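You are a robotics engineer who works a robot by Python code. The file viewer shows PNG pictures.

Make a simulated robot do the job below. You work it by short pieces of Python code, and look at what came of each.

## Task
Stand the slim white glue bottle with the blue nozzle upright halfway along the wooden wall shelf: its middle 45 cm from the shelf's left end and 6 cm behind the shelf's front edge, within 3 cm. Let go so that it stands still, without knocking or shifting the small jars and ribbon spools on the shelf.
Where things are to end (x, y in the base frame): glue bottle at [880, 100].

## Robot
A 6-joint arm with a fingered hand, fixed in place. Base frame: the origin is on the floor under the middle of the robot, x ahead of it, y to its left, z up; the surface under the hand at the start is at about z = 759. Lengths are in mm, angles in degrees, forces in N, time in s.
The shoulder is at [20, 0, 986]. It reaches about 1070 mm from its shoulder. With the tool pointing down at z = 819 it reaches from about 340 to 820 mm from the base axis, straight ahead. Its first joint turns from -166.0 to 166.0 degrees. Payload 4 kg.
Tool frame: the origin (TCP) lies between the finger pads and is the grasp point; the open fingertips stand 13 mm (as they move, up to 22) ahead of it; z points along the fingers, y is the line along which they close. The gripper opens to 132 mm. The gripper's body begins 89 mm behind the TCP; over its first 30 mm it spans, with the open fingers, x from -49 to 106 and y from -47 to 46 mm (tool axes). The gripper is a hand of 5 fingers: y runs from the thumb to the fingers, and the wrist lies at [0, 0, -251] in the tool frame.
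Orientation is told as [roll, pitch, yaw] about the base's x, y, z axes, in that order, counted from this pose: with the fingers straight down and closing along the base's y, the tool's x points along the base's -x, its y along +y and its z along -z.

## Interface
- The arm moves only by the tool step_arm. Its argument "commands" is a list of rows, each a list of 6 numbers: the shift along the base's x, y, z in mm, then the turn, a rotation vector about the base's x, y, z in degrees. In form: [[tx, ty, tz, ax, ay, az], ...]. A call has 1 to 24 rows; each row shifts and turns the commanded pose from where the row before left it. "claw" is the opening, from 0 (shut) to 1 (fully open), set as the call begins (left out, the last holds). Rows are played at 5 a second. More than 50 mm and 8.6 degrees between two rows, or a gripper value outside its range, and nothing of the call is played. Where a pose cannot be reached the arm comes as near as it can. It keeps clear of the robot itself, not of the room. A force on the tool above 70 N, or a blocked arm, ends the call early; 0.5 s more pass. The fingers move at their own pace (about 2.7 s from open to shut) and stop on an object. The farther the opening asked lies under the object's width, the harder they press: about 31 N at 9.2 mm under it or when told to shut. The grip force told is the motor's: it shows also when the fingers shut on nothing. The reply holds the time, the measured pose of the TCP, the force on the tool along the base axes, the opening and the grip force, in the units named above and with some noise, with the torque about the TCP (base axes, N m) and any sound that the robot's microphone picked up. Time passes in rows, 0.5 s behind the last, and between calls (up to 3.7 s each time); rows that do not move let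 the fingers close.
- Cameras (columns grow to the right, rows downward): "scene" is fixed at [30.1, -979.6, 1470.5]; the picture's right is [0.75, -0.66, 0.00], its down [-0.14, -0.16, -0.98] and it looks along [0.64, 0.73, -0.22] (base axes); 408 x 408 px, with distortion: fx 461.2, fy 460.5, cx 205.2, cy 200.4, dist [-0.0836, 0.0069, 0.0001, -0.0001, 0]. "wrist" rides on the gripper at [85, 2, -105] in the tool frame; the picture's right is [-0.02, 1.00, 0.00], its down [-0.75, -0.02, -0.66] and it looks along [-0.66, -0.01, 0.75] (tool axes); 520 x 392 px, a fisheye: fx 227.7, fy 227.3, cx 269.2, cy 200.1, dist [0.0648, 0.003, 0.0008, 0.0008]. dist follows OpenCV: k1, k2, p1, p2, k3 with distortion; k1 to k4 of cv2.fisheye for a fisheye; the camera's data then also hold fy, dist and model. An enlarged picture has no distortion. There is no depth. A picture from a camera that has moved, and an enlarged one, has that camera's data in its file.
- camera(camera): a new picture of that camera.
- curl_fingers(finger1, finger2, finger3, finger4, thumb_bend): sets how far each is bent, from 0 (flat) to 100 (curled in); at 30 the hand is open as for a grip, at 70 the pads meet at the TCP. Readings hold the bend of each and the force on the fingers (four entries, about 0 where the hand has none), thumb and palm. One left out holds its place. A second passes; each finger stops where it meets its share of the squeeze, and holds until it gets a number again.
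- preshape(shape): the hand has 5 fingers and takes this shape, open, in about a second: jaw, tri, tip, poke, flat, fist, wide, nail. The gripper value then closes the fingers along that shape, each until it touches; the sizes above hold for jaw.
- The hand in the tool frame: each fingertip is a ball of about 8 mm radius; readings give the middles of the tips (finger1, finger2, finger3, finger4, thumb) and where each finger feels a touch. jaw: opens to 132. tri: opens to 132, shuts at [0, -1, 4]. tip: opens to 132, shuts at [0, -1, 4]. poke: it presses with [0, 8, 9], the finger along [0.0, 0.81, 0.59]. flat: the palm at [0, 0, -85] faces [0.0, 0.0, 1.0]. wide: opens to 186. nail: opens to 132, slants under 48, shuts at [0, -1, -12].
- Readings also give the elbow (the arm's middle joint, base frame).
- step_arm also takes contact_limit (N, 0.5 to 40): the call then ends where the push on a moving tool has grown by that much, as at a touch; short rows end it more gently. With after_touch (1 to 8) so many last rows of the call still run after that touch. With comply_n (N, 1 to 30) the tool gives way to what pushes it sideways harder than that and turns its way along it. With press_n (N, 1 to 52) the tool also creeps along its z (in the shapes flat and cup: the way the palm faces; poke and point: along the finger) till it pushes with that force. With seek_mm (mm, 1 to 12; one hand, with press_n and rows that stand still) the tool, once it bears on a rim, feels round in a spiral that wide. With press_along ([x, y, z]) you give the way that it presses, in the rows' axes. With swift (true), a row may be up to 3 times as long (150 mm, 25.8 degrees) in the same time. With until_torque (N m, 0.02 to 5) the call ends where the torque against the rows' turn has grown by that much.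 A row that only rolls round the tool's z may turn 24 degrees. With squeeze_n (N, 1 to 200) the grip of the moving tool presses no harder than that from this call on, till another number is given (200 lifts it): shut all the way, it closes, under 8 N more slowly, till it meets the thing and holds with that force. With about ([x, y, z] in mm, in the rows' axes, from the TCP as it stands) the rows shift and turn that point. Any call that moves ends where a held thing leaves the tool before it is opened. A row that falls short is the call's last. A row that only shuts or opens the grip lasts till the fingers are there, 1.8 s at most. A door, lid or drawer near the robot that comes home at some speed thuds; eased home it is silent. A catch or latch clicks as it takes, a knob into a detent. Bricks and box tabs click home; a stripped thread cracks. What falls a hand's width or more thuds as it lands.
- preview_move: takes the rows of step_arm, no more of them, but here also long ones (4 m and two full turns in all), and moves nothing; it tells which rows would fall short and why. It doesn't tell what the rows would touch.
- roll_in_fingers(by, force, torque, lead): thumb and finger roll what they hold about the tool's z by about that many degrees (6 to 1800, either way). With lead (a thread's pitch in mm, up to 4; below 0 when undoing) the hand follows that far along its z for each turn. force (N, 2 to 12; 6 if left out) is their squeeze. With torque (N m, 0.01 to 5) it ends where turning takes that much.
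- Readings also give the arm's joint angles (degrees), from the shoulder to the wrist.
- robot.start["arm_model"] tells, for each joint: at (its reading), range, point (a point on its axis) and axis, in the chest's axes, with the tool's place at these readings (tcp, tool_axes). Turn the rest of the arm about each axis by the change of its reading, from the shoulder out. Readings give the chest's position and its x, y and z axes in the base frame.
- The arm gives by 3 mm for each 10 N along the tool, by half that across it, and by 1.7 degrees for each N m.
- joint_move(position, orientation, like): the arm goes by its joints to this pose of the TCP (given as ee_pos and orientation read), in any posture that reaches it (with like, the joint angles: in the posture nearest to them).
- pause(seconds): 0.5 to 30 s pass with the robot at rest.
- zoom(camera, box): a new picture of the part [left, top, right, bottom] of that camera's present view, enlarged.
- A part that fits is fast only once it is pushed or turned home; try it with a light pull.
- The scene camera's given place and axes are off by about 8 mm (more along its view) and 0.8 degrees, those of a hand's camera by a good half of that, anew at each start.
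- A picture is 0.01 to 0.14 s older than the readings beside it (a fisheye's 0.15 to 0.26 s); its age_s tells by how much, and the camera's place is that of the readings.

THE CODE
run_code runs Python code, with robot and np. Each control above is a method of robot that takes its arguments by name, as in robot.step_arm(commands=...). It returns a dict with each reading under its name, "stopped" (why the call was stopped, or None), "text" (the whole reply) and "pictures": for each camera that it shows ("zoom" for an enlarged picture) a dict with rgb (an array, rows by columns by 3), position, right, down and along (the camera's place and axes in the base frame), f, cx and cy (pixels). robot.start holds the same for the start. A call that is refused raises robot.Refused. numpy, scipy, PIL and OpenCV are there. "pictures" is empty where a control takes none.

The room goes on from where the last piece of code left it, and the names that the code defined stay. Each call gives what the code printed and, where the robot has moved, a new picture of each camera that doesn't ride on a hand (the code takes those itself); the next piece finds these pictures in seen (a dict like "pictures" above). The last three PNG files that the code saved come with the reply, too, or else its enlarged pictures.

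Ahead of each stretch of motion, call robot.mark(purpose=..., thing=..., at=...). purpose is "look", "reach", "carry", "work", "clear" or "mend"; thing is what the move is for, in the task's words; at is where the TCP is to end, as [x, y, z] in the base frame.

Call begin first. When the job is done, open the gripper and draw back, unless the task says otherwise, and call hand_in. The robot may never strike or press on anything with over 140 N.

Request:
begin()

```text
The code runs in /workdir/runs/start0.
t: 0.0
ee_pos: [460.4, -13.7, 1235.5]
orientation: [0.1, 0.0, 0.1]
force: [0.2, 0.3, 0.7]
moment: [0.01, 0.06, 0.0]
width: 131.6
gripper_force: 0.1
shape: jaw
bend: [30.0, 30.0, 30.0, 30.0, 30.0]
finger forces: [0.1, 0.1, 0.0, 0.1, 0.0, 0.0]
fingertips: [[35.6, 73.9, 4.7], [12.3, 74.9, 5.2], [-11.6, 74.1, 4.9], [-35.1, 74.3, 5.2], [0.8, -75.9, 3.6]]
joint angles: [1.8, 5.8, 0.0, 82.1, 0.0, 92.1, -91.8]
elbow: [103.6, -0.8, 1434.7]
chest position: [-0.0, 0.6, 985.9]
chest axes: [[1.0, 0.0, 0.0], [0.0, 1.0, 0.0], [0.0, 0.0, 1.0]]
at 0 s; pictures: scene
```

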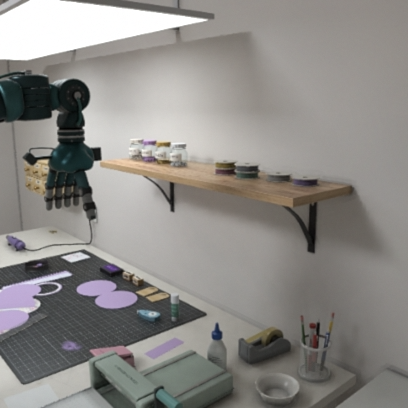

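```python
from PIL import Image
import json
print({k:v for k,v in robot.start.items() if k not in ('pictures','text')})
p=robot.start['pictures']['scene']
print({k:v for k,v in p.items() if k!='rgb'})
w=robot.camera(camera='wrist')
pw=w['pictures']['wrist']; print({k:v for k,v in pw.items() if k!='rgb'})
Image.fromarray(pw['rgb']).resize((1040,784),Image.LANCZOS).save('w0.png')
z=robot.zoom(camera='scene',box=[0,0,408,408])
print(z['text']); print({k:v for k,v in z['pictures']['zoom'].items() if k!='rgb'}, z['pictures']['zoom']['rgb'].shape)
Image.fromarray(z['pictures']['zoom']['rgb']).resize((1000,1000),Image.LANCZOS).save('z0.png')
z1=robot.zoom(camera='scene',box=[160,290,290,408])
Image.fromarray(z1['pictures']['zoom']['rgb']).save('z1.png')
print(z1['pictures']['zoom']['rgb'].shape)
```

```text
{'stopped': None, 't': 0.0, 'ee_pos': [460.4, -13.7, 1235.5], 'orientation': [0.1, 0.0, 0.1], 'force': [0.2, 0.3, 0.7], 'moment': [0.01, 0.06, 0.0], 'width': 131.6, 'gripper_force': 0.1, 'shape': 'jaw', 'bend': [30.0, 30.0, 30.0, 30.0, 30.0], 'finger forces': [0.1, 0.1, 0.0, 0.1, 0.0, 0.0], 'fingertips': [[35.6, 73.9, 4.7], [12.3, 74.9, 5.2], [-11.6, 74.1, 4.9], [-35.1, 74.3, 5.2], [0.8, -75.9, 3.6]], 'joint angles': [1.8, 5.8, 0.0, 82.1, 0.0, 92.1, -91.8], 'elbow': [103.6, -0.8, 1434.7], 'chest position': [-0.0, 0.6, 985.9], 'chest axes': [[1.0, 0.0, 0.0], [0.0, 1.0, 0.0], [0.0, 0.0, 1.0]], 'arm_model': {'at': [1.81, 5.82, 0.0, 82.1, -0.02, 92.09, -91.79], 'range': [[-164.0, 164.0], [-84.0, 118.0], [0.0, 0.0], [2.0, 147.0], [-84.0, 84.0], [-115.0, 115.0], [-172.0, 172.0]], 'point': [[20.0, 0.0, -176.1], [20.0, 0.0, 0.0], [33.8, -0.4, 135.7], [106.2, -2.7, 448.3], [377.6, -11.3, 498.5], [461.6, -13.9, 501.6], [461.6, -13.9, 431.6]], 'axis': [[0.0, 0.0, -1.0], [0.0316, 0.9995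, 0.0], [0.0, 0.0, 0.0], [0.0316, 0.9995, 0.0], [0.0363, -0.0011, -0.9993], [0.0313, 0.9995, 0.0], [-0.0001, 0.0, -1.0]], 'slides': [False, False, False, False, False, False, False], 'tcp': [461.6, -13.9, 250.2], 'tool_axes': [[-1.0, 0.0, 0.0001], [0.0, 1.0, 0.0], [-0.0001, 0.0, -1.0]]}}
{'position': array([  30.1, -979.6, 1470.5]), 'right': array([ 0.7522, -0.6589,  0.    ]), 'down': array([-0.1433, -0.1636, -0.9761]), 'along': array([ 0.6431,  0.7342, -0.2175]), 'f': 461.2, 'cx': 205.2, 'cy': 200.4, 'fy': 460.5, 'dist': array([-0.0836,  0.0069,  0.0001, -0.0001,  0.    ]), 'model': 'radial', 'age_s': 0.049}
{'position': array([ 374.8,  -12.2, 1340.5]), 'right': array([ 2.050e-02,  9.998e-01, -8.000e-04]), 'down': array([ 0.7513, -0.0148,  0.6598]), 'along': array([ 0.6597, -0.0142, -0.7514]), 'f': 227.7, 'cx': 269.2, 'cy': 200.1, 'fy': 227.3, 'dist': array([0.0648, 0.003 , 0.0008, 0.0008]), 'model': 'fisheye', 'age_s': 0.205}
0.96 times; it has an f, cx and cy of its own
{'position': array([  30.1, -979.6, 1470.5]), 'right': array([ 0.7522, -0.6589,  0.    ]), 'down': array([-0.1433, -0.1636, -0.9761]), 'along': array([ 0.6431,  0.7342, -0.2175]), 'f': 444.8, 'cx': 205.1, 'cy': 200.2, 'age_s': 0.049} (408, 408, 3)
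(408, 408, 3)
at 0 s; pictures: w0.png, z0.png, z1.png
```

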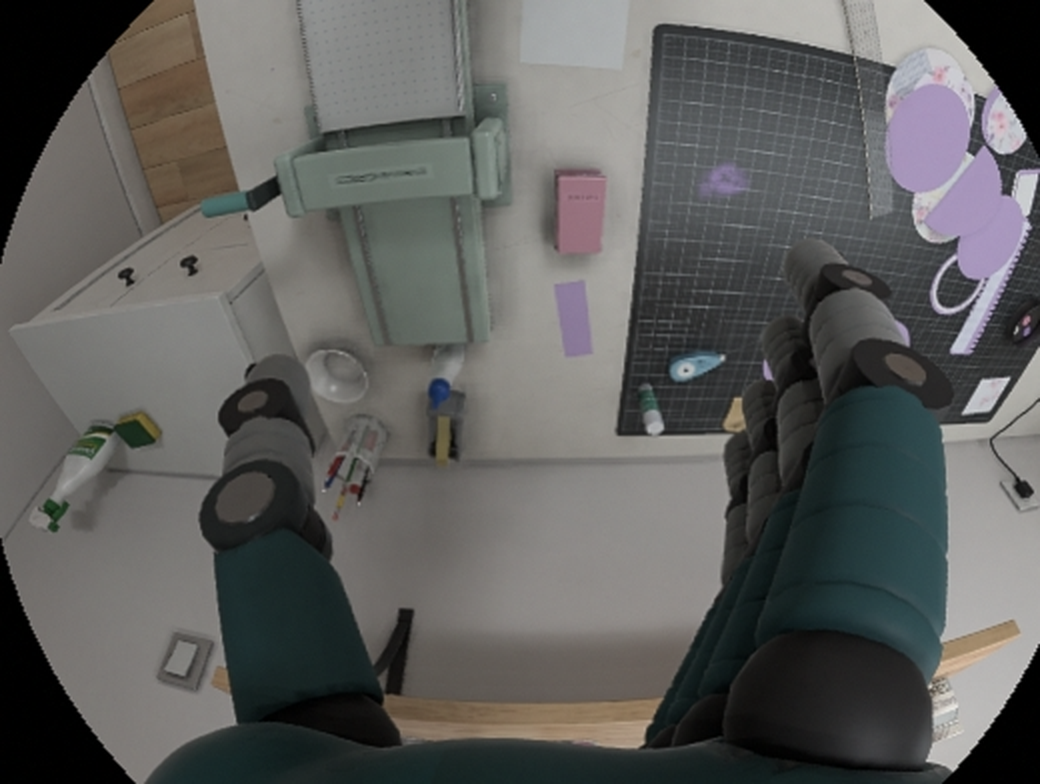

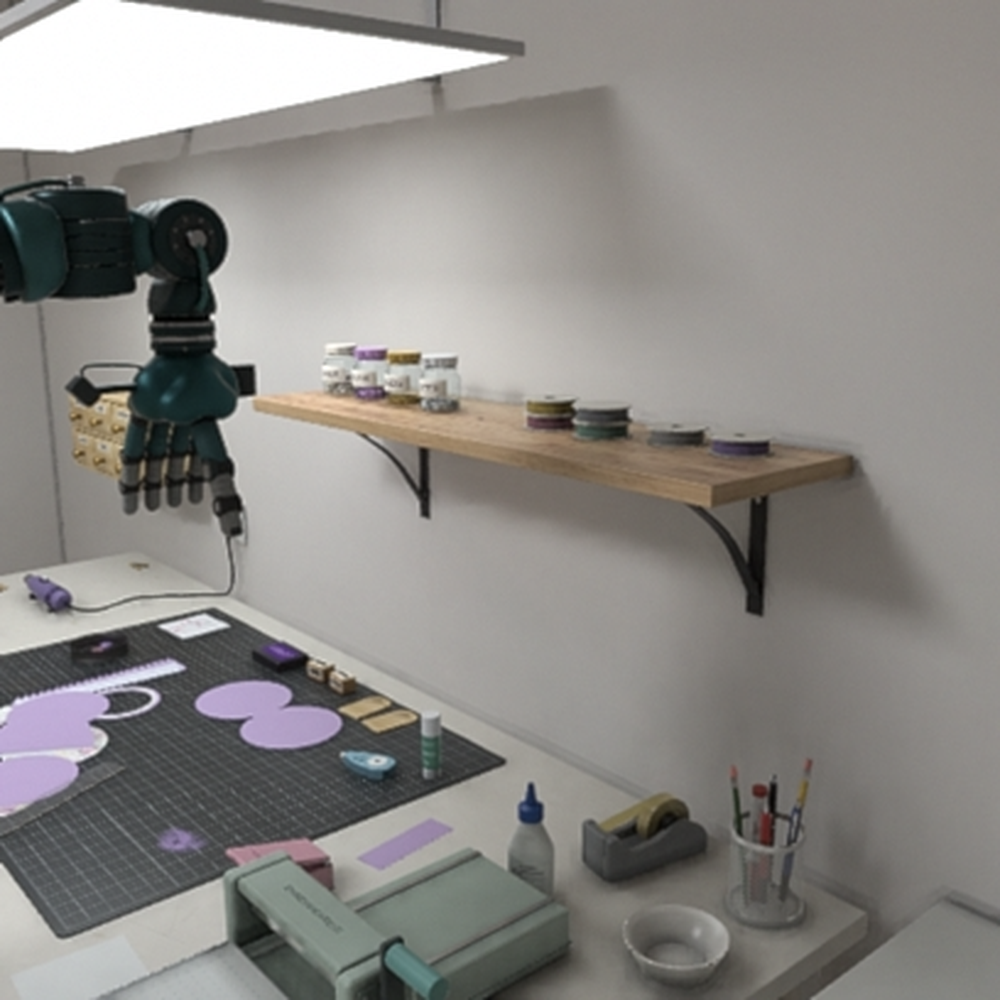

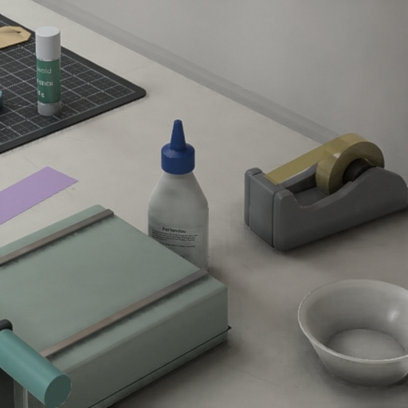

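```python
import cv2
Z={}
def zoom(name,cam,box,scale=2):
    r=robot.zoom(camera=cam,box=box); p=r['pictures']['zoom']; Z[name]=p
    im=Image.fromarray(p['rgb']); im=im.resize((im.width*scale,im.height*scale),Image.LANCZOS); im.save(name+'.png')
    print(name,r['text'],p['rgb'].shape,{k:v for k,v in p.items() if k!='rgb'})
    return p
zoom('sb','scene',[182,312,252,382])
zoom('wb','wrist',[185,160,265,240])
zoom('sh','scene',[90,110,230,250])
```

```text
sb 5.66 times; it has an f, cx and cy of its own (408, 408, 3) {'position': array([  30.1, -979.6, 1470.5]), 'right': array([ 0.7522, -0.6589,  0.    ]), 'down': array([-0.1433, -0.1636, -0.9761]), 'along': array([ 0.6431,  0.7342, -0.2175]), 'f': 2609.9, 'cx': 136.1, 'cy': -635.8, 'age_s': 0.049}
wb 6.19 times; it has an f, cx and cy of its own (520, 520, 3) {'position': array([ 374.8,  -12.2, 1340.5]), 'right': array([ 2.050e-02,  9.998e-01, -8.000e-04]), 'down': array([ 0.7513, -0.0148,  0.6598]), 'along': array([ 0.6597, -0.0142, -0.7514]), 'f': 1409.5, 'cx': 546.0, 'cy': 260.6, 'age_s': 0.205}
sh 2.89 times; it has an f, cx and cy of its own (408, 408, 3) {'position': array([  30.1, -979.6, 1470.5]), 'right': array([ 0.7522, -0.6589,  0.    ]), 'down': array([-0.1433, -0.1636, -0.9761]), 'along': array([ 0.6431,  0.7342, -0.2175]), 'f': 1331.6, 'cx': 335.6, 'cy': 263.6, 'age_s': 0.049}
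at 0 s; pictures: sb.png, wb.png, sh.png
```

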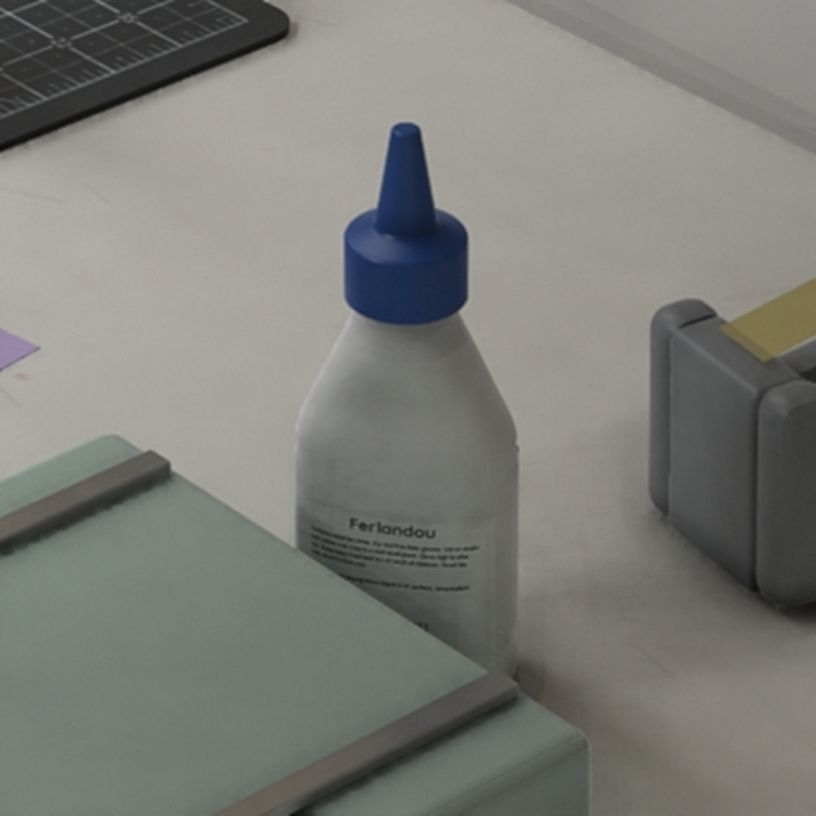

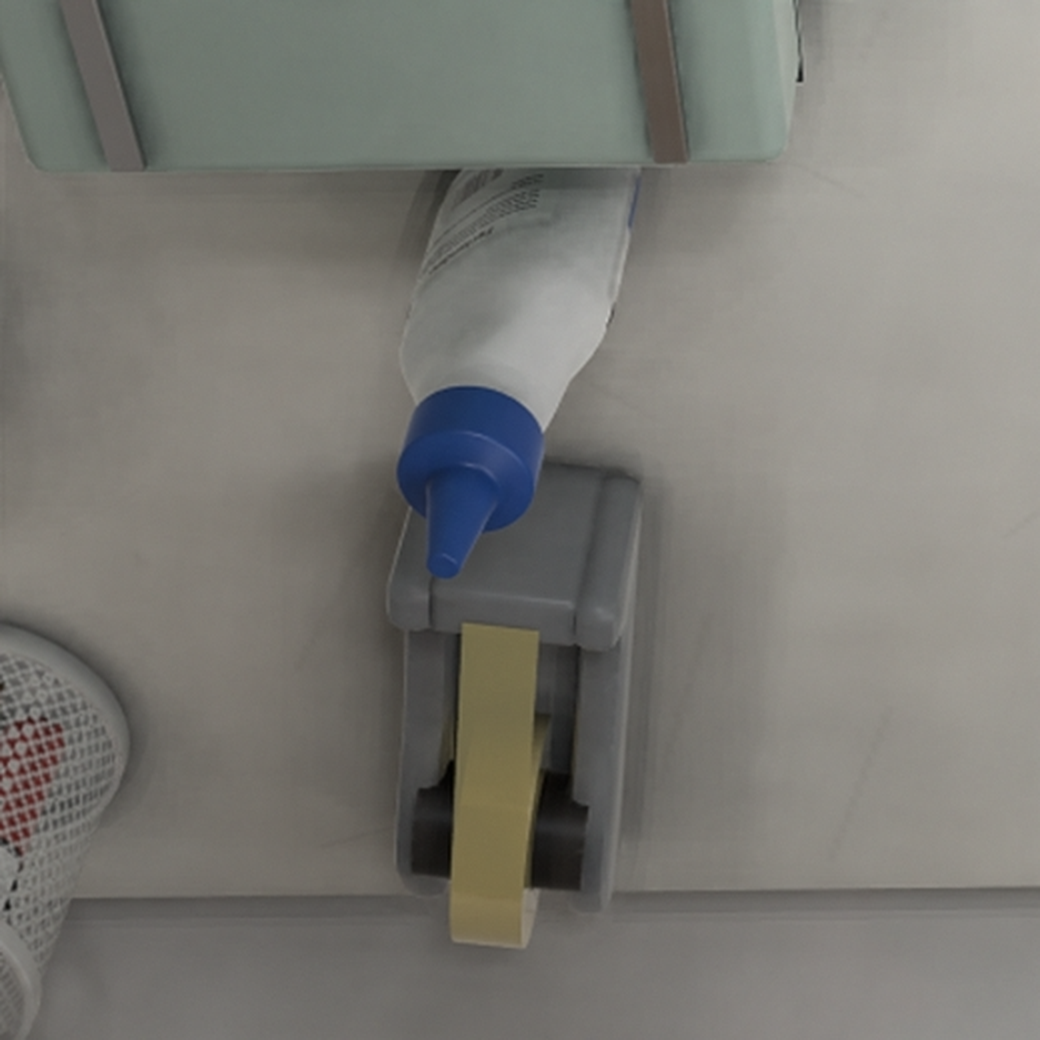

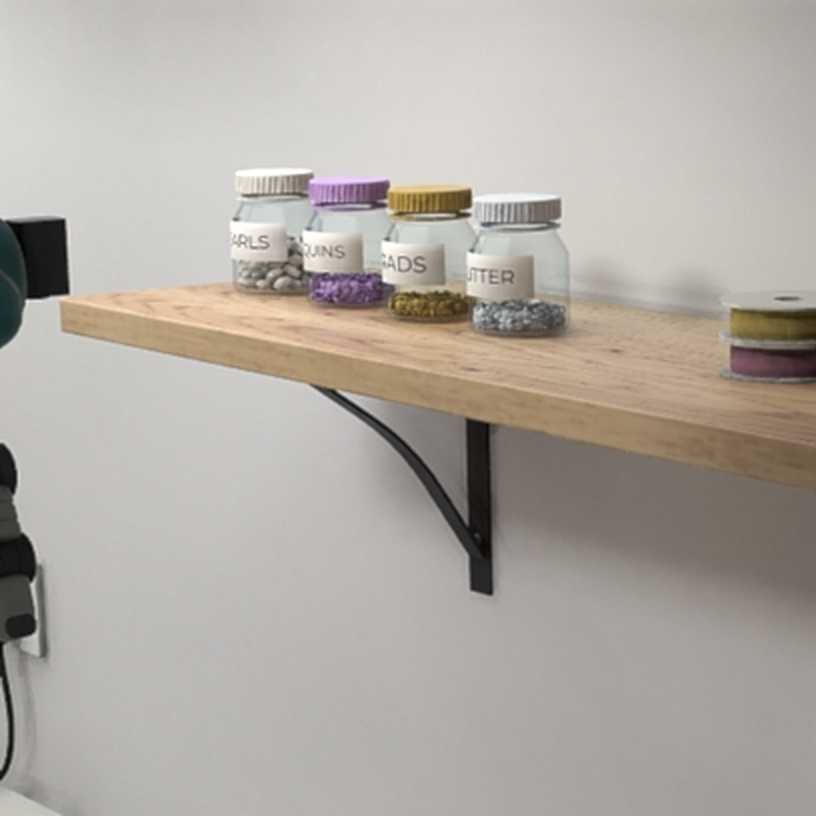

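```python
def ray(p,u,v,scale=2):
    # u,v in scaled picture
    if scale!=1:
        u=(u+0.5)/scale-0.5; v=(v+0.5)/scale-0.5
    x=(u-p['cx'])/p['f']; y=(v-p['cy'])/p.get('fy',p['f'])
    if 'dist' in p and p.get('model')=='fisheye':
        K=np.array([[p['f'],0,p['cx']],[0,p['fy'],p['cy']],[0,0,1.]])
        td=np.hypot(x,y); th=td; k=p['dist']
        for _ in range(30):
            th=th-(th*(1+k[0]*th**2+k[1]*th**4+k[2]*th**6+k[3]*th**8)-td)/(1+3*k[0]*th**2+5*k[1]*th**4+7*k[2]*th**6+9*k[3]*th**8)
        d=np.sin(th)*(x*p['right']+y*p['down'])/max(td,1e-9)+np.cos(th)*p['along']
    elif 'dist' in p:
        K=np.array([[p['f'],0,p['cx']],[0,p['fy'],p['cy']],[0,0,1.]])
        x,y=cv2.undistortPoints(np.array([[[u,v]]],float),K,np.array(p['dist']))[0,0]
        d=x*p['right']+y*p['down']+p['along']
    else:
        d=x*p['right']+y*p['down']+p['along']
    return np.array(p['position'],float),d/np.linalg.norm(d)
def tri(*rays):
    A=np.zeros((3,3));b=np.zeros(3)
    for o,d in rays:
        M=np.eye(3)-np.outer(d,d);A+=M;b+=M@o
    X=np.linalg.solve(A,b)
    return X.round(1),[round(float(np.linalg.norm(np.cross(X-o,d))),1) for o,d in rays]
def onp(r,ax,val):
    o,d=r; return (o+d*(val-o[ax])/d[ax]).round(1)
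print('tip',tri(ray(Z['sb'],405,128),ray(Z['wb'],443,566)))
print('cap top',tri(ray(Z['sb'],406,236),ray(Z['wb'],465,482)))
print('machine corner +y',tri(ray(Z['sb'],112,435),ray(Z['wb'],780,155)))
print('machine corner -y',tri(ray(Z['sb'],586,738),ray(Z['wb'],38,166)))
print('rail +y',tri(ray(Z['sb'],160,457),ray(Z['wb'],672,160)))
print('rail -y',tri(ray(Z['sb'],508,680),ray(Z['wb'],124,168)))
zoom('sr','scene',[230,140,370,280])
zoom('wr','wrist',[85,305,165,385])
zoom('wl','wrist',[440,295,520,375])
```

```text
tip (array([ 784.8, -162.5,  888.1]), [2.2, 2.2])
cap top (array([ 785. , -162.5,  860.3]), [2.5, 2.5])
machine corner +y (array([748.4, -94.6, 791. ]), [5.3, 5.3])
machine corner -y (array([ 741.9, -265.4,  798. ]), [4.1, 4.1])
rail +y (array([ 744. , -118.5,  798. ]), [4.8, 4.8])
rail -y (array([ 739.6, -243.5,  802.6]), [3.9, 3.9])
sr 2.87 times; it has an f, cx and cy of its own (408, 408, 3) {'position': array([  30.1, -979.6, 1470.5]), 'right': array([ 0.7522, -0.6589,  0.    ]), 'down': array([-0.1433, -0.1636, -0.9761]), 'along': array([ 0.6431,  0.7342, -0.2175]), 'f': 1322.8, 'cx': -71.3, 'cy': 175.8, 'age_s': 0.049}
wr 3.04 times; it has an f, cx and cy of its own (520, 520, 3) {'position': array([ 374.8,  -12.2, 1340.5]), 'right': array([ 2.050e-02,  9.998e-01, -8.000e-04]), 'down': array([ 0.7513, -0.0148,  0.6598]), 'along': array([ 0.6597, -0.0142, -0.7514]), 'f': 691.3, 'cx': 876.4, 'cy': -360.6, 'age_s': 0.205}
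wl 1.41 times; it has an f, cx and cy of its own (520, 520, 3) {'position': array([ 374.8,  -12.2, 1340.5]), 'right': array([ 2.050e-02,  9.998e-01, -8.000e-04]), 'down': array([ 0.7513, -0.0148,  0.6598]), 'along': array([ 0.6597, -0.0142, -0.7514]), 'f': 320.6, 'cx': -167.6, 'cy': -167.6, 'age_s': 0.205}
at 0 s; pictures: sr.png, wr.png, wl.png
```

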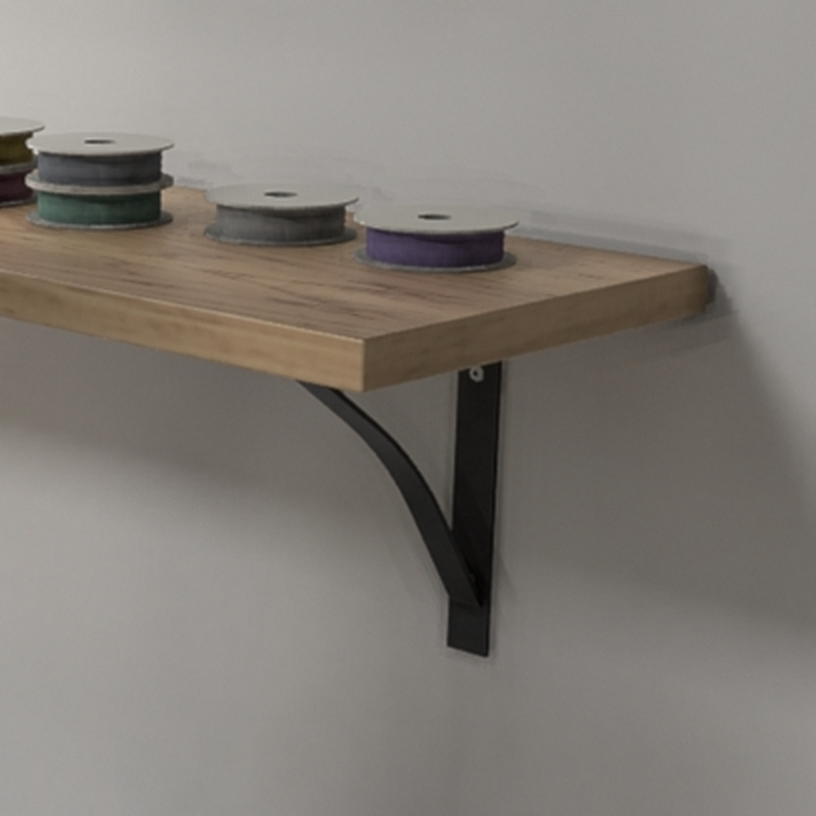

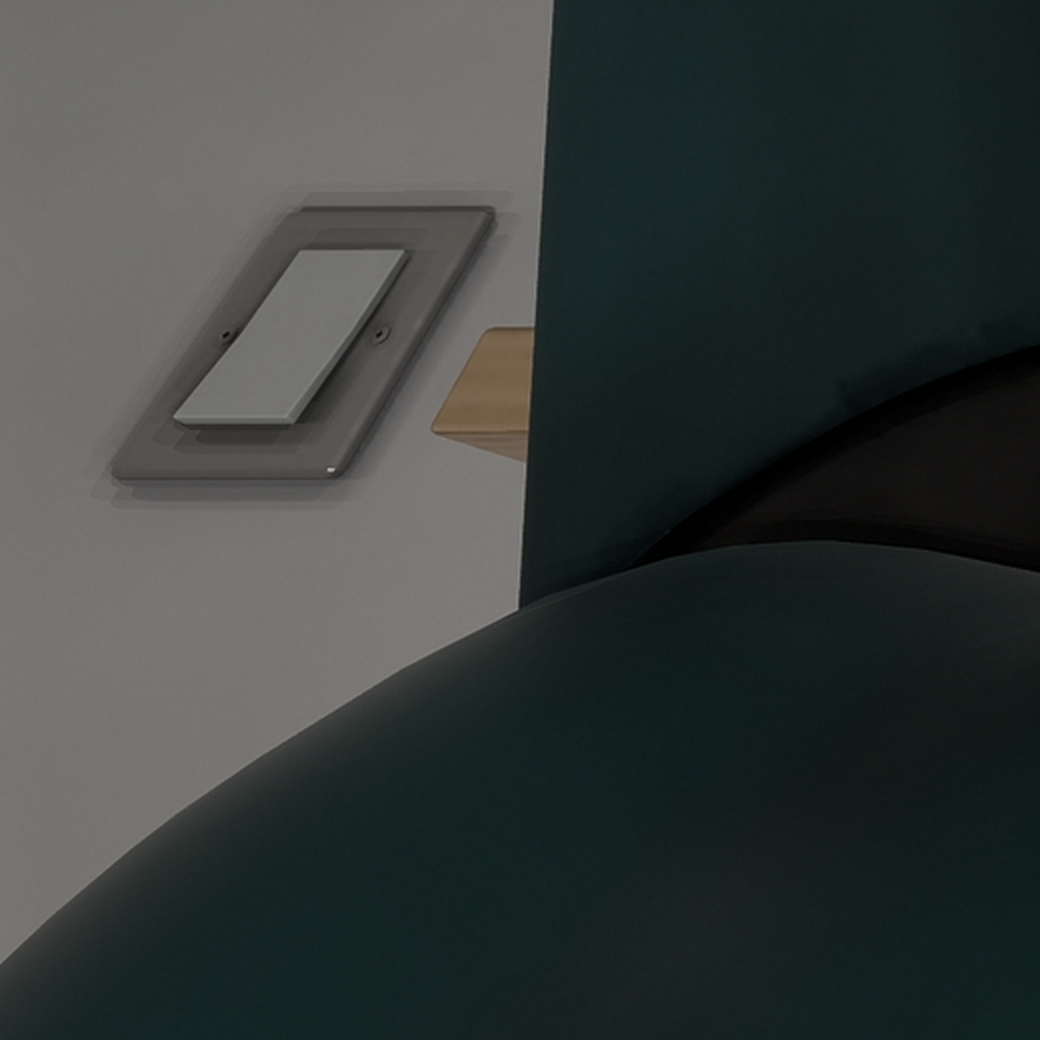

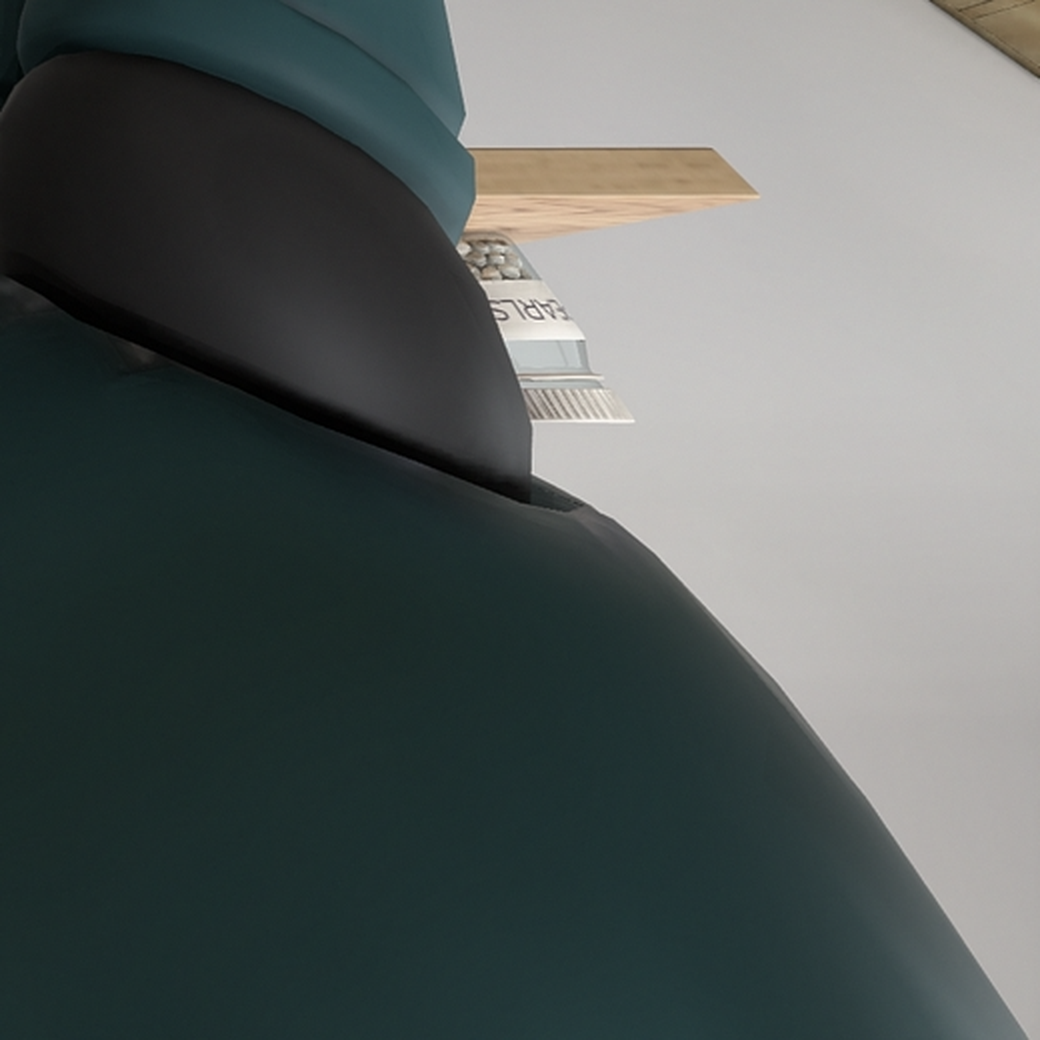

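```python
print('R top',tri(ray(Z['sr'],363,340),ray(Z['wr'],432,431)))
print('R bot',tri(ray(Z['sr'],363,391),ray(Z['wr'],486,328)))
print('L top',tri(ray(Z['sh'],61,299),ray(Z['wl'],760,195)))
print('L bot',tri(ray(Z['sh'],62,331),ray(Z['wl'],712,148)))
for nm,r in [('sRtop',ray(Z['sr'],363,340)),('sLtop',ray(Z['sh'],61,299)),('wRtop',ray(Z['wr'],432,431)),('wLtop',ray(Z['wl'],760,195))]:
    print(nm,onp(r,0,820))
zoom('sm','scene',[165,125,265,225])
zoom('smach','scene',[70,300,240,408])
zoom('wmach','wrist',[90,0,330,240])
```

```text
R top (array([ 826.4, -364.1, 1262. ]), [6.7, 6.7])
R bot (array([ 826.7, -365.1, 1241.2]), [5.8, 5.8])
L top (array([ 912.8,  670.1, 1240.8]), [15.4, 15.4])
L bot (array([ 920. ,  681.2, 1215.7]), [14.2, 14.2])
sRtop [ 820.  -368.5 1256.8]
sLtop [ 820.   491.4 1251.8]
wRtop [ 820.  -357.5 1269.8]
wLtop [ 820.   556.6 1270.2]
sm 4.06 times; it has an f, cx and cy of its own (408, 408, 3) {'position': array([  30.1, -979.6, 1470.5]), 'right': array([ 0.7522, -0.6589,  0.    ]), 'down': array([-0.1433, -0.1636, -0.9761]), 'along': array([ 0.6431,  0.7342, -0.2175]), 'f': 1872.7, 'cx': 163.8, 'cy': 307.8, 'age_s': 0.049}
smach 2.34 times; it has an f, cx and cy of its own (408, 408, 3) {'position': array([  30.1, -979.6, 1470.5]), 'right': array([ 0.7522, -0.6589,  0.    ]), 'down': array([-0.1433, -0.1636, -0.9761]), 'along': array([ 0.6431,  0.7342, -0.2175]), 'f': 1081.4, 'cx': 324.9, 'cy': -100.6, 'age_s': 0.049}
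wmach 1.39 times; it has an f, cx and cy of its own (520, 520, 3) {'position': array([ 374.8,  -12.2, 1340.5]), 'right': array([ 2.050e-02,  9.998e-01, -8.000e-04]), 'down': array([ 0.7513, -0.0148,  0.6598]), 'along': array([ 0.6597, -0.0142, -0.7514]), 'f': 317.0, 'cx': 407.0, 'cy': 452.2, 'age_s': 0.205}
at 0 s; pictures: sm.png, smach.png, wmach.png
```

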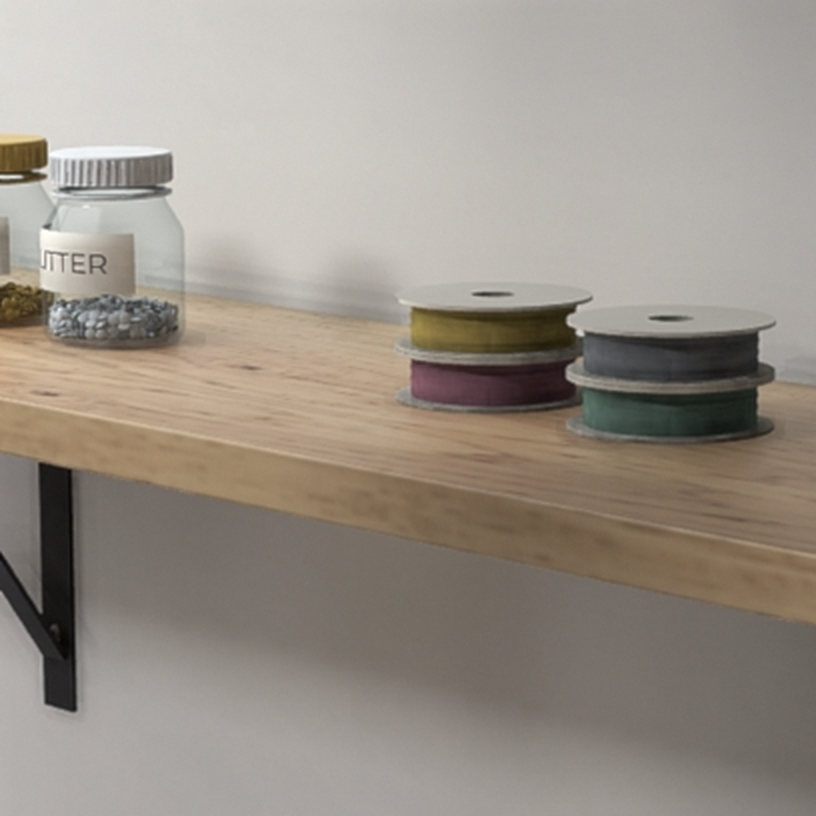

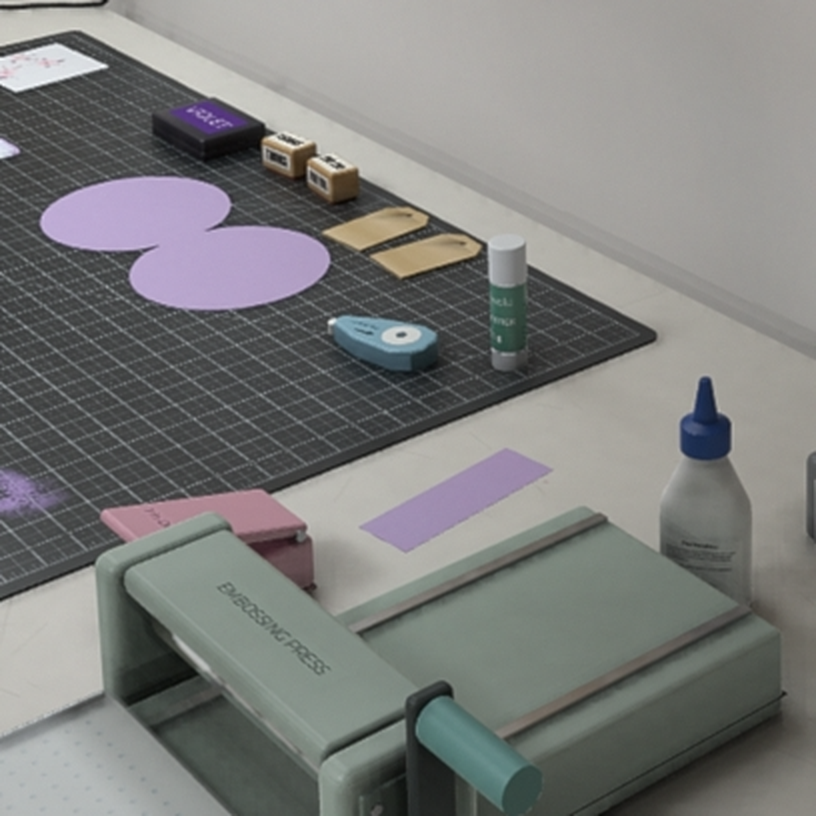

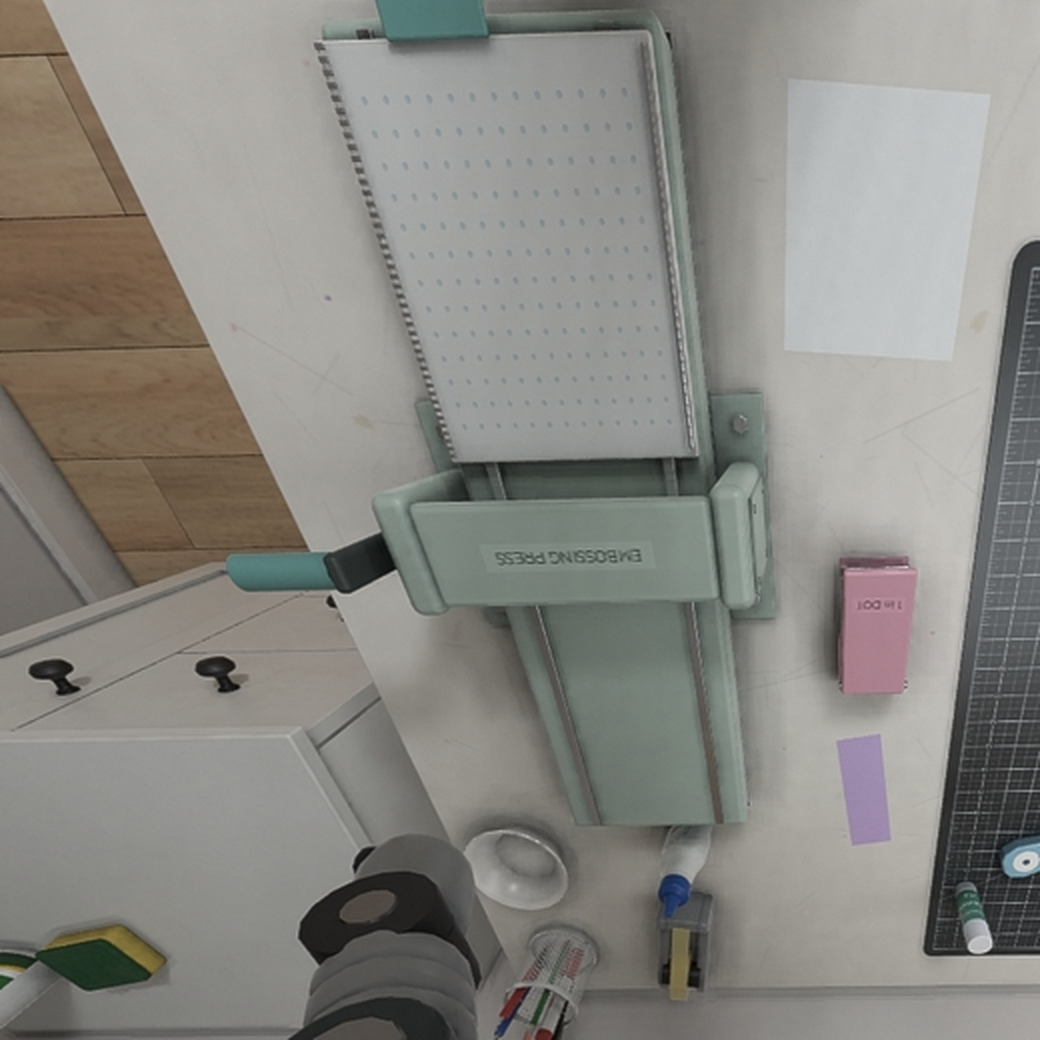

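```python
from scipy.spatial.transform import Rotation as Rot
from scipy.optimize import least_squares
pts={
'tip':[('sb',405,128),('wb',443,566)],
'captop':[('sb',406,236),('wb',465,482)],
'rail+':[('sb',160,457),('wb',672,160)],
'rail-':[('sb',508,680),('wb',124,168)],
'Rtop':[('sr',363,340),('wr',432,431)],
'Rbot':[('sr',363,391),('wr',486,328)],
'Ltop':[('sh',61,299),('wl',760,195)],
'Lbot':[('sh',62,331),('wl',712,148)],
'p1':[('smach',507,449),('wmach',891,840)],
'p2':[('smach',552,470),('wmach',853,845)],
'p3':[('smach',360,526),('wmach',880,735)],
'p4':[('smach',406,551),('wmach',837,741)],
'stick':[('smach',507,242),('wmach',980,944)],
'br+':[('smach',128,570),('wmach',711,497)],
'br-':[('smach',325,755),('wmach',410,503)],
}
names=list(pts)
R0={n:[ray(Z[a],u,v) for a,u,v in pts[n]] for n in names}
X0=np.array([tri(*R0[n])[0] for n in names])
def corr(r,c):
    o,d=r; return o+c[:3], Rot.from_rotvec(np.radians(c[3:])).apply(d)
def res(q):
    cs,cw=q[:6],q[6:12]; X=dict(zip(names,q[12:].reshape(-1,3))); e=[]
    e+=list(cs[:3]/6)+list(cs[3:]/0.5)+list(cw[:3]/3.5)+list(cw[3:]/0.35)
    for n in names:
        for r,c,s in zip(R0[n],(cs,cw),(0.0007,0.0015)):
            o,d=corr(r,c); v=X[n]-o; e+=list(np.cross(v/np.linalg.norm(v),d)/s)
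    for n in ['p1','p2','p3','p4']: e.append((X[n][2]-759.5)/1.5)
    e.append((X['Rtop'][2]-X['Ltop'][2])/0.5); e.append((X['Rbot'][2]-X['Lbot'][2])/0.5)
    for n,y in [('Rtop',-350),('Rbot',-350),('Ltop',550),('Lbot',550)]:
        e.append((X[n][0]-820)/3); e.append((X[n][1]-y)/3)
    return np.array(e)
s=least_squares(res,np.r_[np.zeros(12),X0.ravel()])
cs,cw=s.x[:6],s.x[6:12]; print(cs.round(2),cw.round(2),s.cost)
for n,x in zip(names,s.x[12:].reshape(-1,3)): print(n,x.round(1))
def sray(n,u,v): return corr(ray(Z[n],u,v),cs)
zs=s.x[12:].reshape(-1,3)[names.index('Rtop')][2]
print('jar',onp(sray('sm',115,335),2,zs),'spool',onp(sray('sm',492,398),2,zs),onp(sray('sm',670,425),2,zs))
print('back',onp(sray('sr',707,266),2,zs))
```

```text
[-12.29  -6.38   4.38   0.49  -0.08   0.65] [ 7.09  1.06 -6.58 -0.02  0.24  0.11] 13.116717659380857
tip [ 768.4 -153.   900.5]
captop [ 768.7 -153.1  873.1]
rail+ [ 727.9 -110.9  812.8]
rail- [ 727.7 -232.2  812.7]
Rtop [ 819.5 -349.5 1262.7]
Rbot [ 819.4 -350.3 1242.3]
Ltop [ 819.5  550.3 1262.6]
Lbot [ 819.4  550.2 1242.3]
p1 [788.9  64.9 759.2]
p2 [794.3  23.3 759.6]
p3 [663.3  46.9 760. ]
p4 [668.8   5.1 760.1]
stick [858.2 154.9 854.4]
br+ [448.6 -77.  874.8]
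br- [ 447.3 -263.6  874.4]
jar [ 953.4  244.5 1262.7] spool [ 952.9   14.9 1262.7] [ 956.9  -72.6 1262.7]
back [1060.  -349.2 1262.7]
at 0 s; pictures: none, as the robot has not moved
```

```python
zoom('hand','scene',[0,105,125,230])
zoom('sdisp','scene',[190,290,340,408])
zoom('lamp','scene',[0,0,230,120])
b=np.array([768.5,-153.])
def onaxis(r,b):
    o,d=r; t=((b-o[:2])@d[:2])/(d[:2]@d[:2]); P=o+t*d
    n=np.array([d[1],-d[0]]);n/=np.linalg.norm(n)
    return P.round(1)
for nm,u,v in [('capTL',345,238),('capTR',468,238),('capBL',345,295),('capBR',468,293),('neckL',352,316),('neckR',460,314),('shL',297,425),('shR',518,440),('lowR',517,680)]:
    print(nm,onaxis(sray('sb',u,v),b))
```

```text
hand 3.16 times; it has an f, cx and cy of its own (408, 408, 3) {'position': array([  30.1, -979.6, 1470.5]), 'right': array([ 0.7522, -0.6589,  0.    ]), 'down': array([-0.1433, -0.1636, -0.9761]), 'along': array([ 0.6431,  0.7342, -0.2175]), 'f': 1457.4, 'cx': 661.9, 'cy': 310.4, 'age_s': 0.049}
sdisp 2.65 times; it has an f, cx and cy of its own (408, 408, 3) {'position': array([  30.1, -979.6, 1470.5]), 'right': array([ 0.7522, -0.6589,  0.    ]), 'down': array([-0.1433, -0.1636, -0.9761]), 'along': array([ 0.6431,  0.7342, -0.2175]), 'f': 1224.4, 'cx': 40.9, 'cy': -167.9, 'age_s': 0.049}
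lamp 1.72 times; it has an f, cx and cy of its own (408, 408, 3) {'position': array([  30.1, -979.6, 1470.5]), 'right': array([ 0.7522, -0.6589,  0.    ]), 'down': array([-0.1433, -0.1636, -0.9761]), 'along': array([ 0.6431,  0.7342, -0.2175]), 'f': 792.1, 'cx': 364.5, 'cy': 372.4, 'age_s': 0.049}
capTL [ 757.7 -143.5  872.1]
capTR [ 779.  -162.8  872.3]
capBL [ 757.6 -143.5  857.5]
capBR [ 779.1 -162.8  858.3]
neckL [ 758.9 -144.5  852.1]
neckR [ 777.7 -161.5  852.8]
shL [ 748.9 -136.1  824. ]
shR [ 787.6 -171.1  820.7]
lowR [ 787.7 -171.2  757.7]
at 0 s; pictures: hand.png, sdisp.png, lamp.png
```

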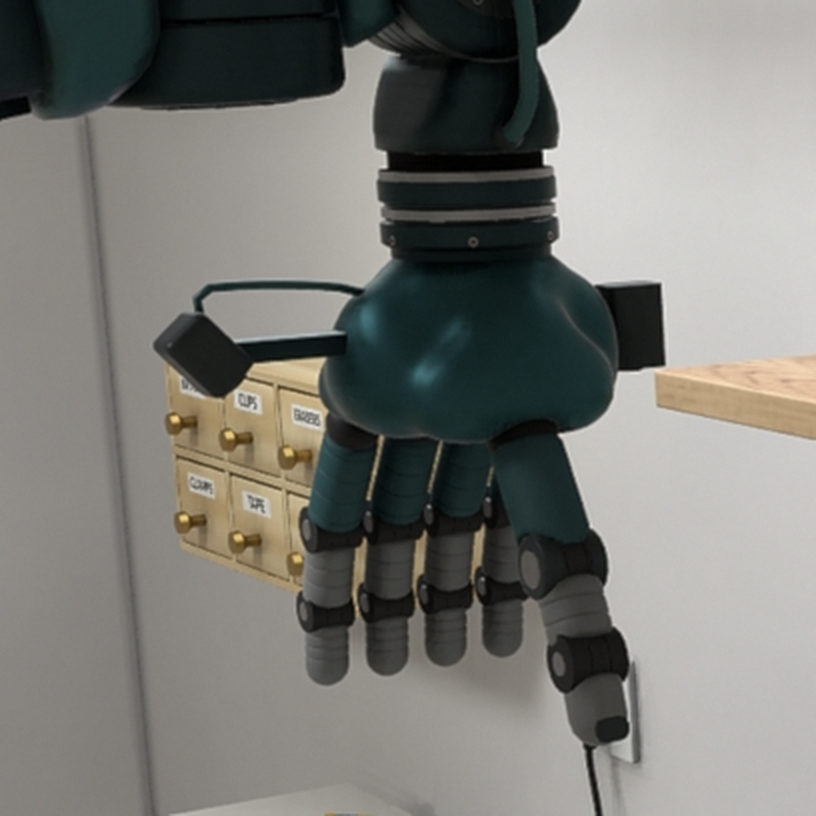

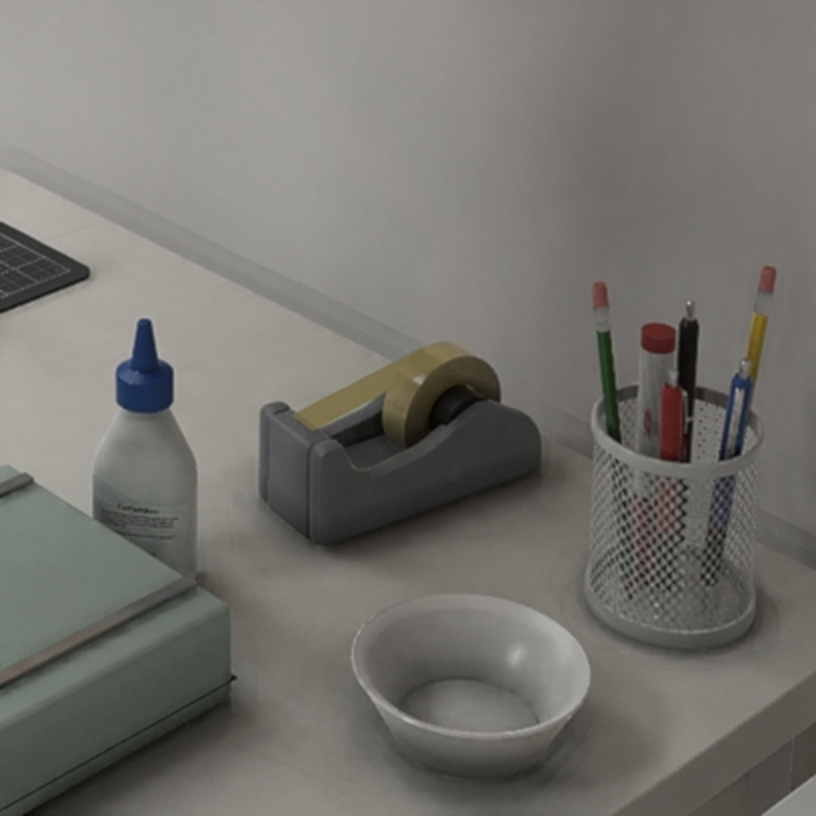

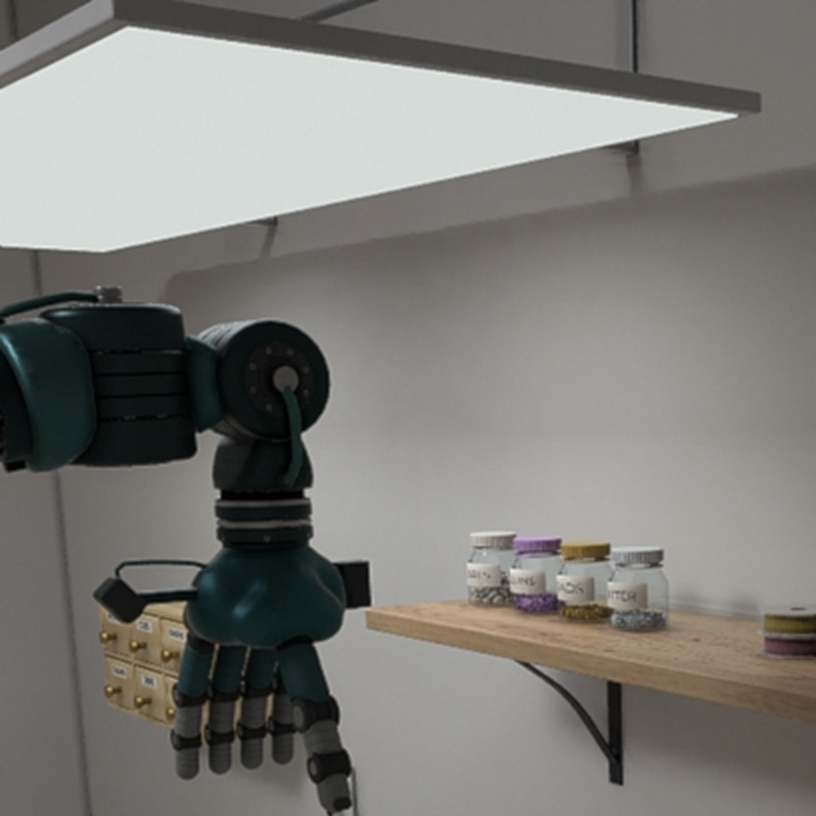

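```python
am=robot.start['arm_model']; q0=np.array(am['at']); AP=np.array(am['point']); AX=np.array(am['axis']); CH=np.array([0,0.3,986.])
RG=np.array(am['range'])
def fk(q):
    R=np.eye(3); t=np.zeros(3); P=[]
    for i in range(7):
        P.append(R@AP[i]+t+CH)
        if np.linalg.norm(AX[i])<0.5: continue
        Ri=Rot.from_rotvec(AX[i]/np.linalg.norm(AX[i])*np.radians(q[i]-q0[i])).as_matrix()
        ti=AP[i]-Ri@AP[i]
        t=R@ti+t; R=R@Ri
    return R@np.array(am['tcp'])+t+CH, R@np.array(am['tool_axes']).T, np.array(P)
idx=[0,1,3,4,5,6]
def ik(p,R,qi):
    def f(x):
        q=np.zeros(7);q[idx]=x; pp,RR,_=fk(q)
        return np.r_[pp-p,300*Rot.from_matrix(RR@R.T).as_rotvec()]
    s=least_squares(f,np.clip(np.array(qi)[idx],RG[idx,0]+.01,RG[idx,1]-.01),bounds=(RG[idx,0],RG[idx,1]))
    q=np.zeros(7);q[idx]=s.x; return q,np.linalg.norm(s.fun)
def Rside(h,p):
    h,p=np.radians([h,p]); z=np.array([np.cos(h)*np.cos(p),np.sin(h)*np.cos(p),-np.sin(p)])
    x=np.array([np.cos(h)*np.sin(p),np.sin(h)*np.sin(p),np.cos(p)])
    return np.c_[x,np.cross(z,x),z]
Rdown=np.diag([-1.,1,-1])
def Rof(r): return Rot.from_euler('xyz',r['orientation'],degrees=True).as_matrix()@Rdown
for h,p in [(0,22),(-11,22),(-25,22),(-40,22),(-56,22)]:
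    q,e=ik(np.array([768,-153,858.]),Rside(h,p),[10,30,0,100,0,-30,88]); print('pick',h,p,q.round(0),round(e,1),fk(q)[2][3:].round(0).tolist())
for h,p,z in [(6.6,22,1362),(6.6,22,1390),(6.6,18,1362),(6.6,18,1395),(0,20,1390)]:
    q,e=ik(np.array([880,100,z]),Rside(h,p),[-6,40,0,40,0,0,88]); print('place',h,p,z,q.round(0),round(e,1),fk(q)[2][3:].round(0).tolist())
print('disp',onp(sray('sdisp',322,545),2,759),onp(sray('sdisp',262,497),2,759))
print('box', [onp(sray('hand',u,v),1,-14) for u,v in [(660,283),(663,365)]],[onp(sray('hand',u,v),0,1060) for u,v in [(660,283),(663,365)]])
print('wrist', [onp(sray('lamp',u,v),1,-14) for u,v in [(275,321),(275,442),(329,385)]])
```

```text
pick 0 22 [ 20.  48.   0. 109. -26. -41.  65.] 0.0 [[363.0, -127.0, 1259.0], [495.0, -177.0, 1022.0], [535.0, -153.0, 952.0], [600.0, -153.0, 926.0]]
pick -11 22 [ 12.  47.   0. 111.  -1. -46.  89.] 0.0 [[371.0, -75.0, 1268.0], [508.0, -104.0, 1030.0], [539.0, -109.0, 952.0], [603.0, -121.0, 926.0]]
pick -25 22 [  2.  49.   0. 109.  29. -40. 119.] 0.0 [[387.0, -9.0, 1257.0], [529.0, -13.0, 1020.0], [557.0, -54.0, 952.0], [616.0, -82.0, 926.0]]
pick -40 22 [ -6.  52.   0. 102.  47. -25. 135.] 0.0 [[403.0, 40.0, 1232.0], [558.0, 55.0, 1004.0], [589.0, -3.0, 952.0], [639.0, -45.0, 926.0]]
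pick -56 22 [-10.  58.   0.  89.  59.  -6. 140.] 0.0 [[420.0, 73.0, 1194.0], [601.0, 107.0, 989.0], [638.0, 40.0, 952.0], [674.0, -14.0, 926.0]]
place 6.6 22 1362 [-7. 35.  0. 42.  0. 35. 90.] 0.0 [[312.0, 34.0, 1335.0], [567.0, 64.0, 1437.0], [648.0, 73.0, 1456.0], [713.0, 81.0, 1430.0]]
place 6.6 22 1390 [-7. 38.  0. 30.  0. 43. 90.] 0.0 [[332.0, 37.0, 1317.0], [571.0, 64.0, 1454.0], [648.0, 73.0, 1484.0], [713.0, 81.0, 1458.0]]
place 6.6 18 1362 [-7. 33.  0. 49.  0. 26. 90.] 0.0 [[297.0, 32.0, 1347.0], [560.0, 63.0, 1427.0], [642.0, 73.0, 1440.0], [709.0, 80.0, 1418.0]]
place 6.6 18 1395 [-7. 35.  0. 39.  0. 34. 90.] 0.0 [[313.0, 34.0, 1335.0], [562.0, 63.0, 1449.0], [642.0, 73.0, 1473.0], [709.0, 80.0, 1451.0]]
place 0 20 1390 [-11.  37.   0.  34.  13.  39.  86.] 0.0 [[323.0, 58.0, 1322.0], [564.0, 104.0, 1449.0], [644.0, 100.0, 1476.0], [710.0, 100.0, 1452.0]]
disp [ 857.1 -192.2  759. ] [ 865.9 -139.   759. ]
box [array([ 528.6,  -14. , 1372.6]), array([ 528.1,  -14. , 1342.5])] [array([1060. ,  997.1, 1266.2]), array([1060. ,  999.1, 1204.4])]
wrist [array([ 472.4,  -14. , 1527.8]), array([ 467.2,  -14. , 1452.8]), array([ 507. ,  -14. , 1488.5])]
at 0 s; pictures: none, as the robot has not moved
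```

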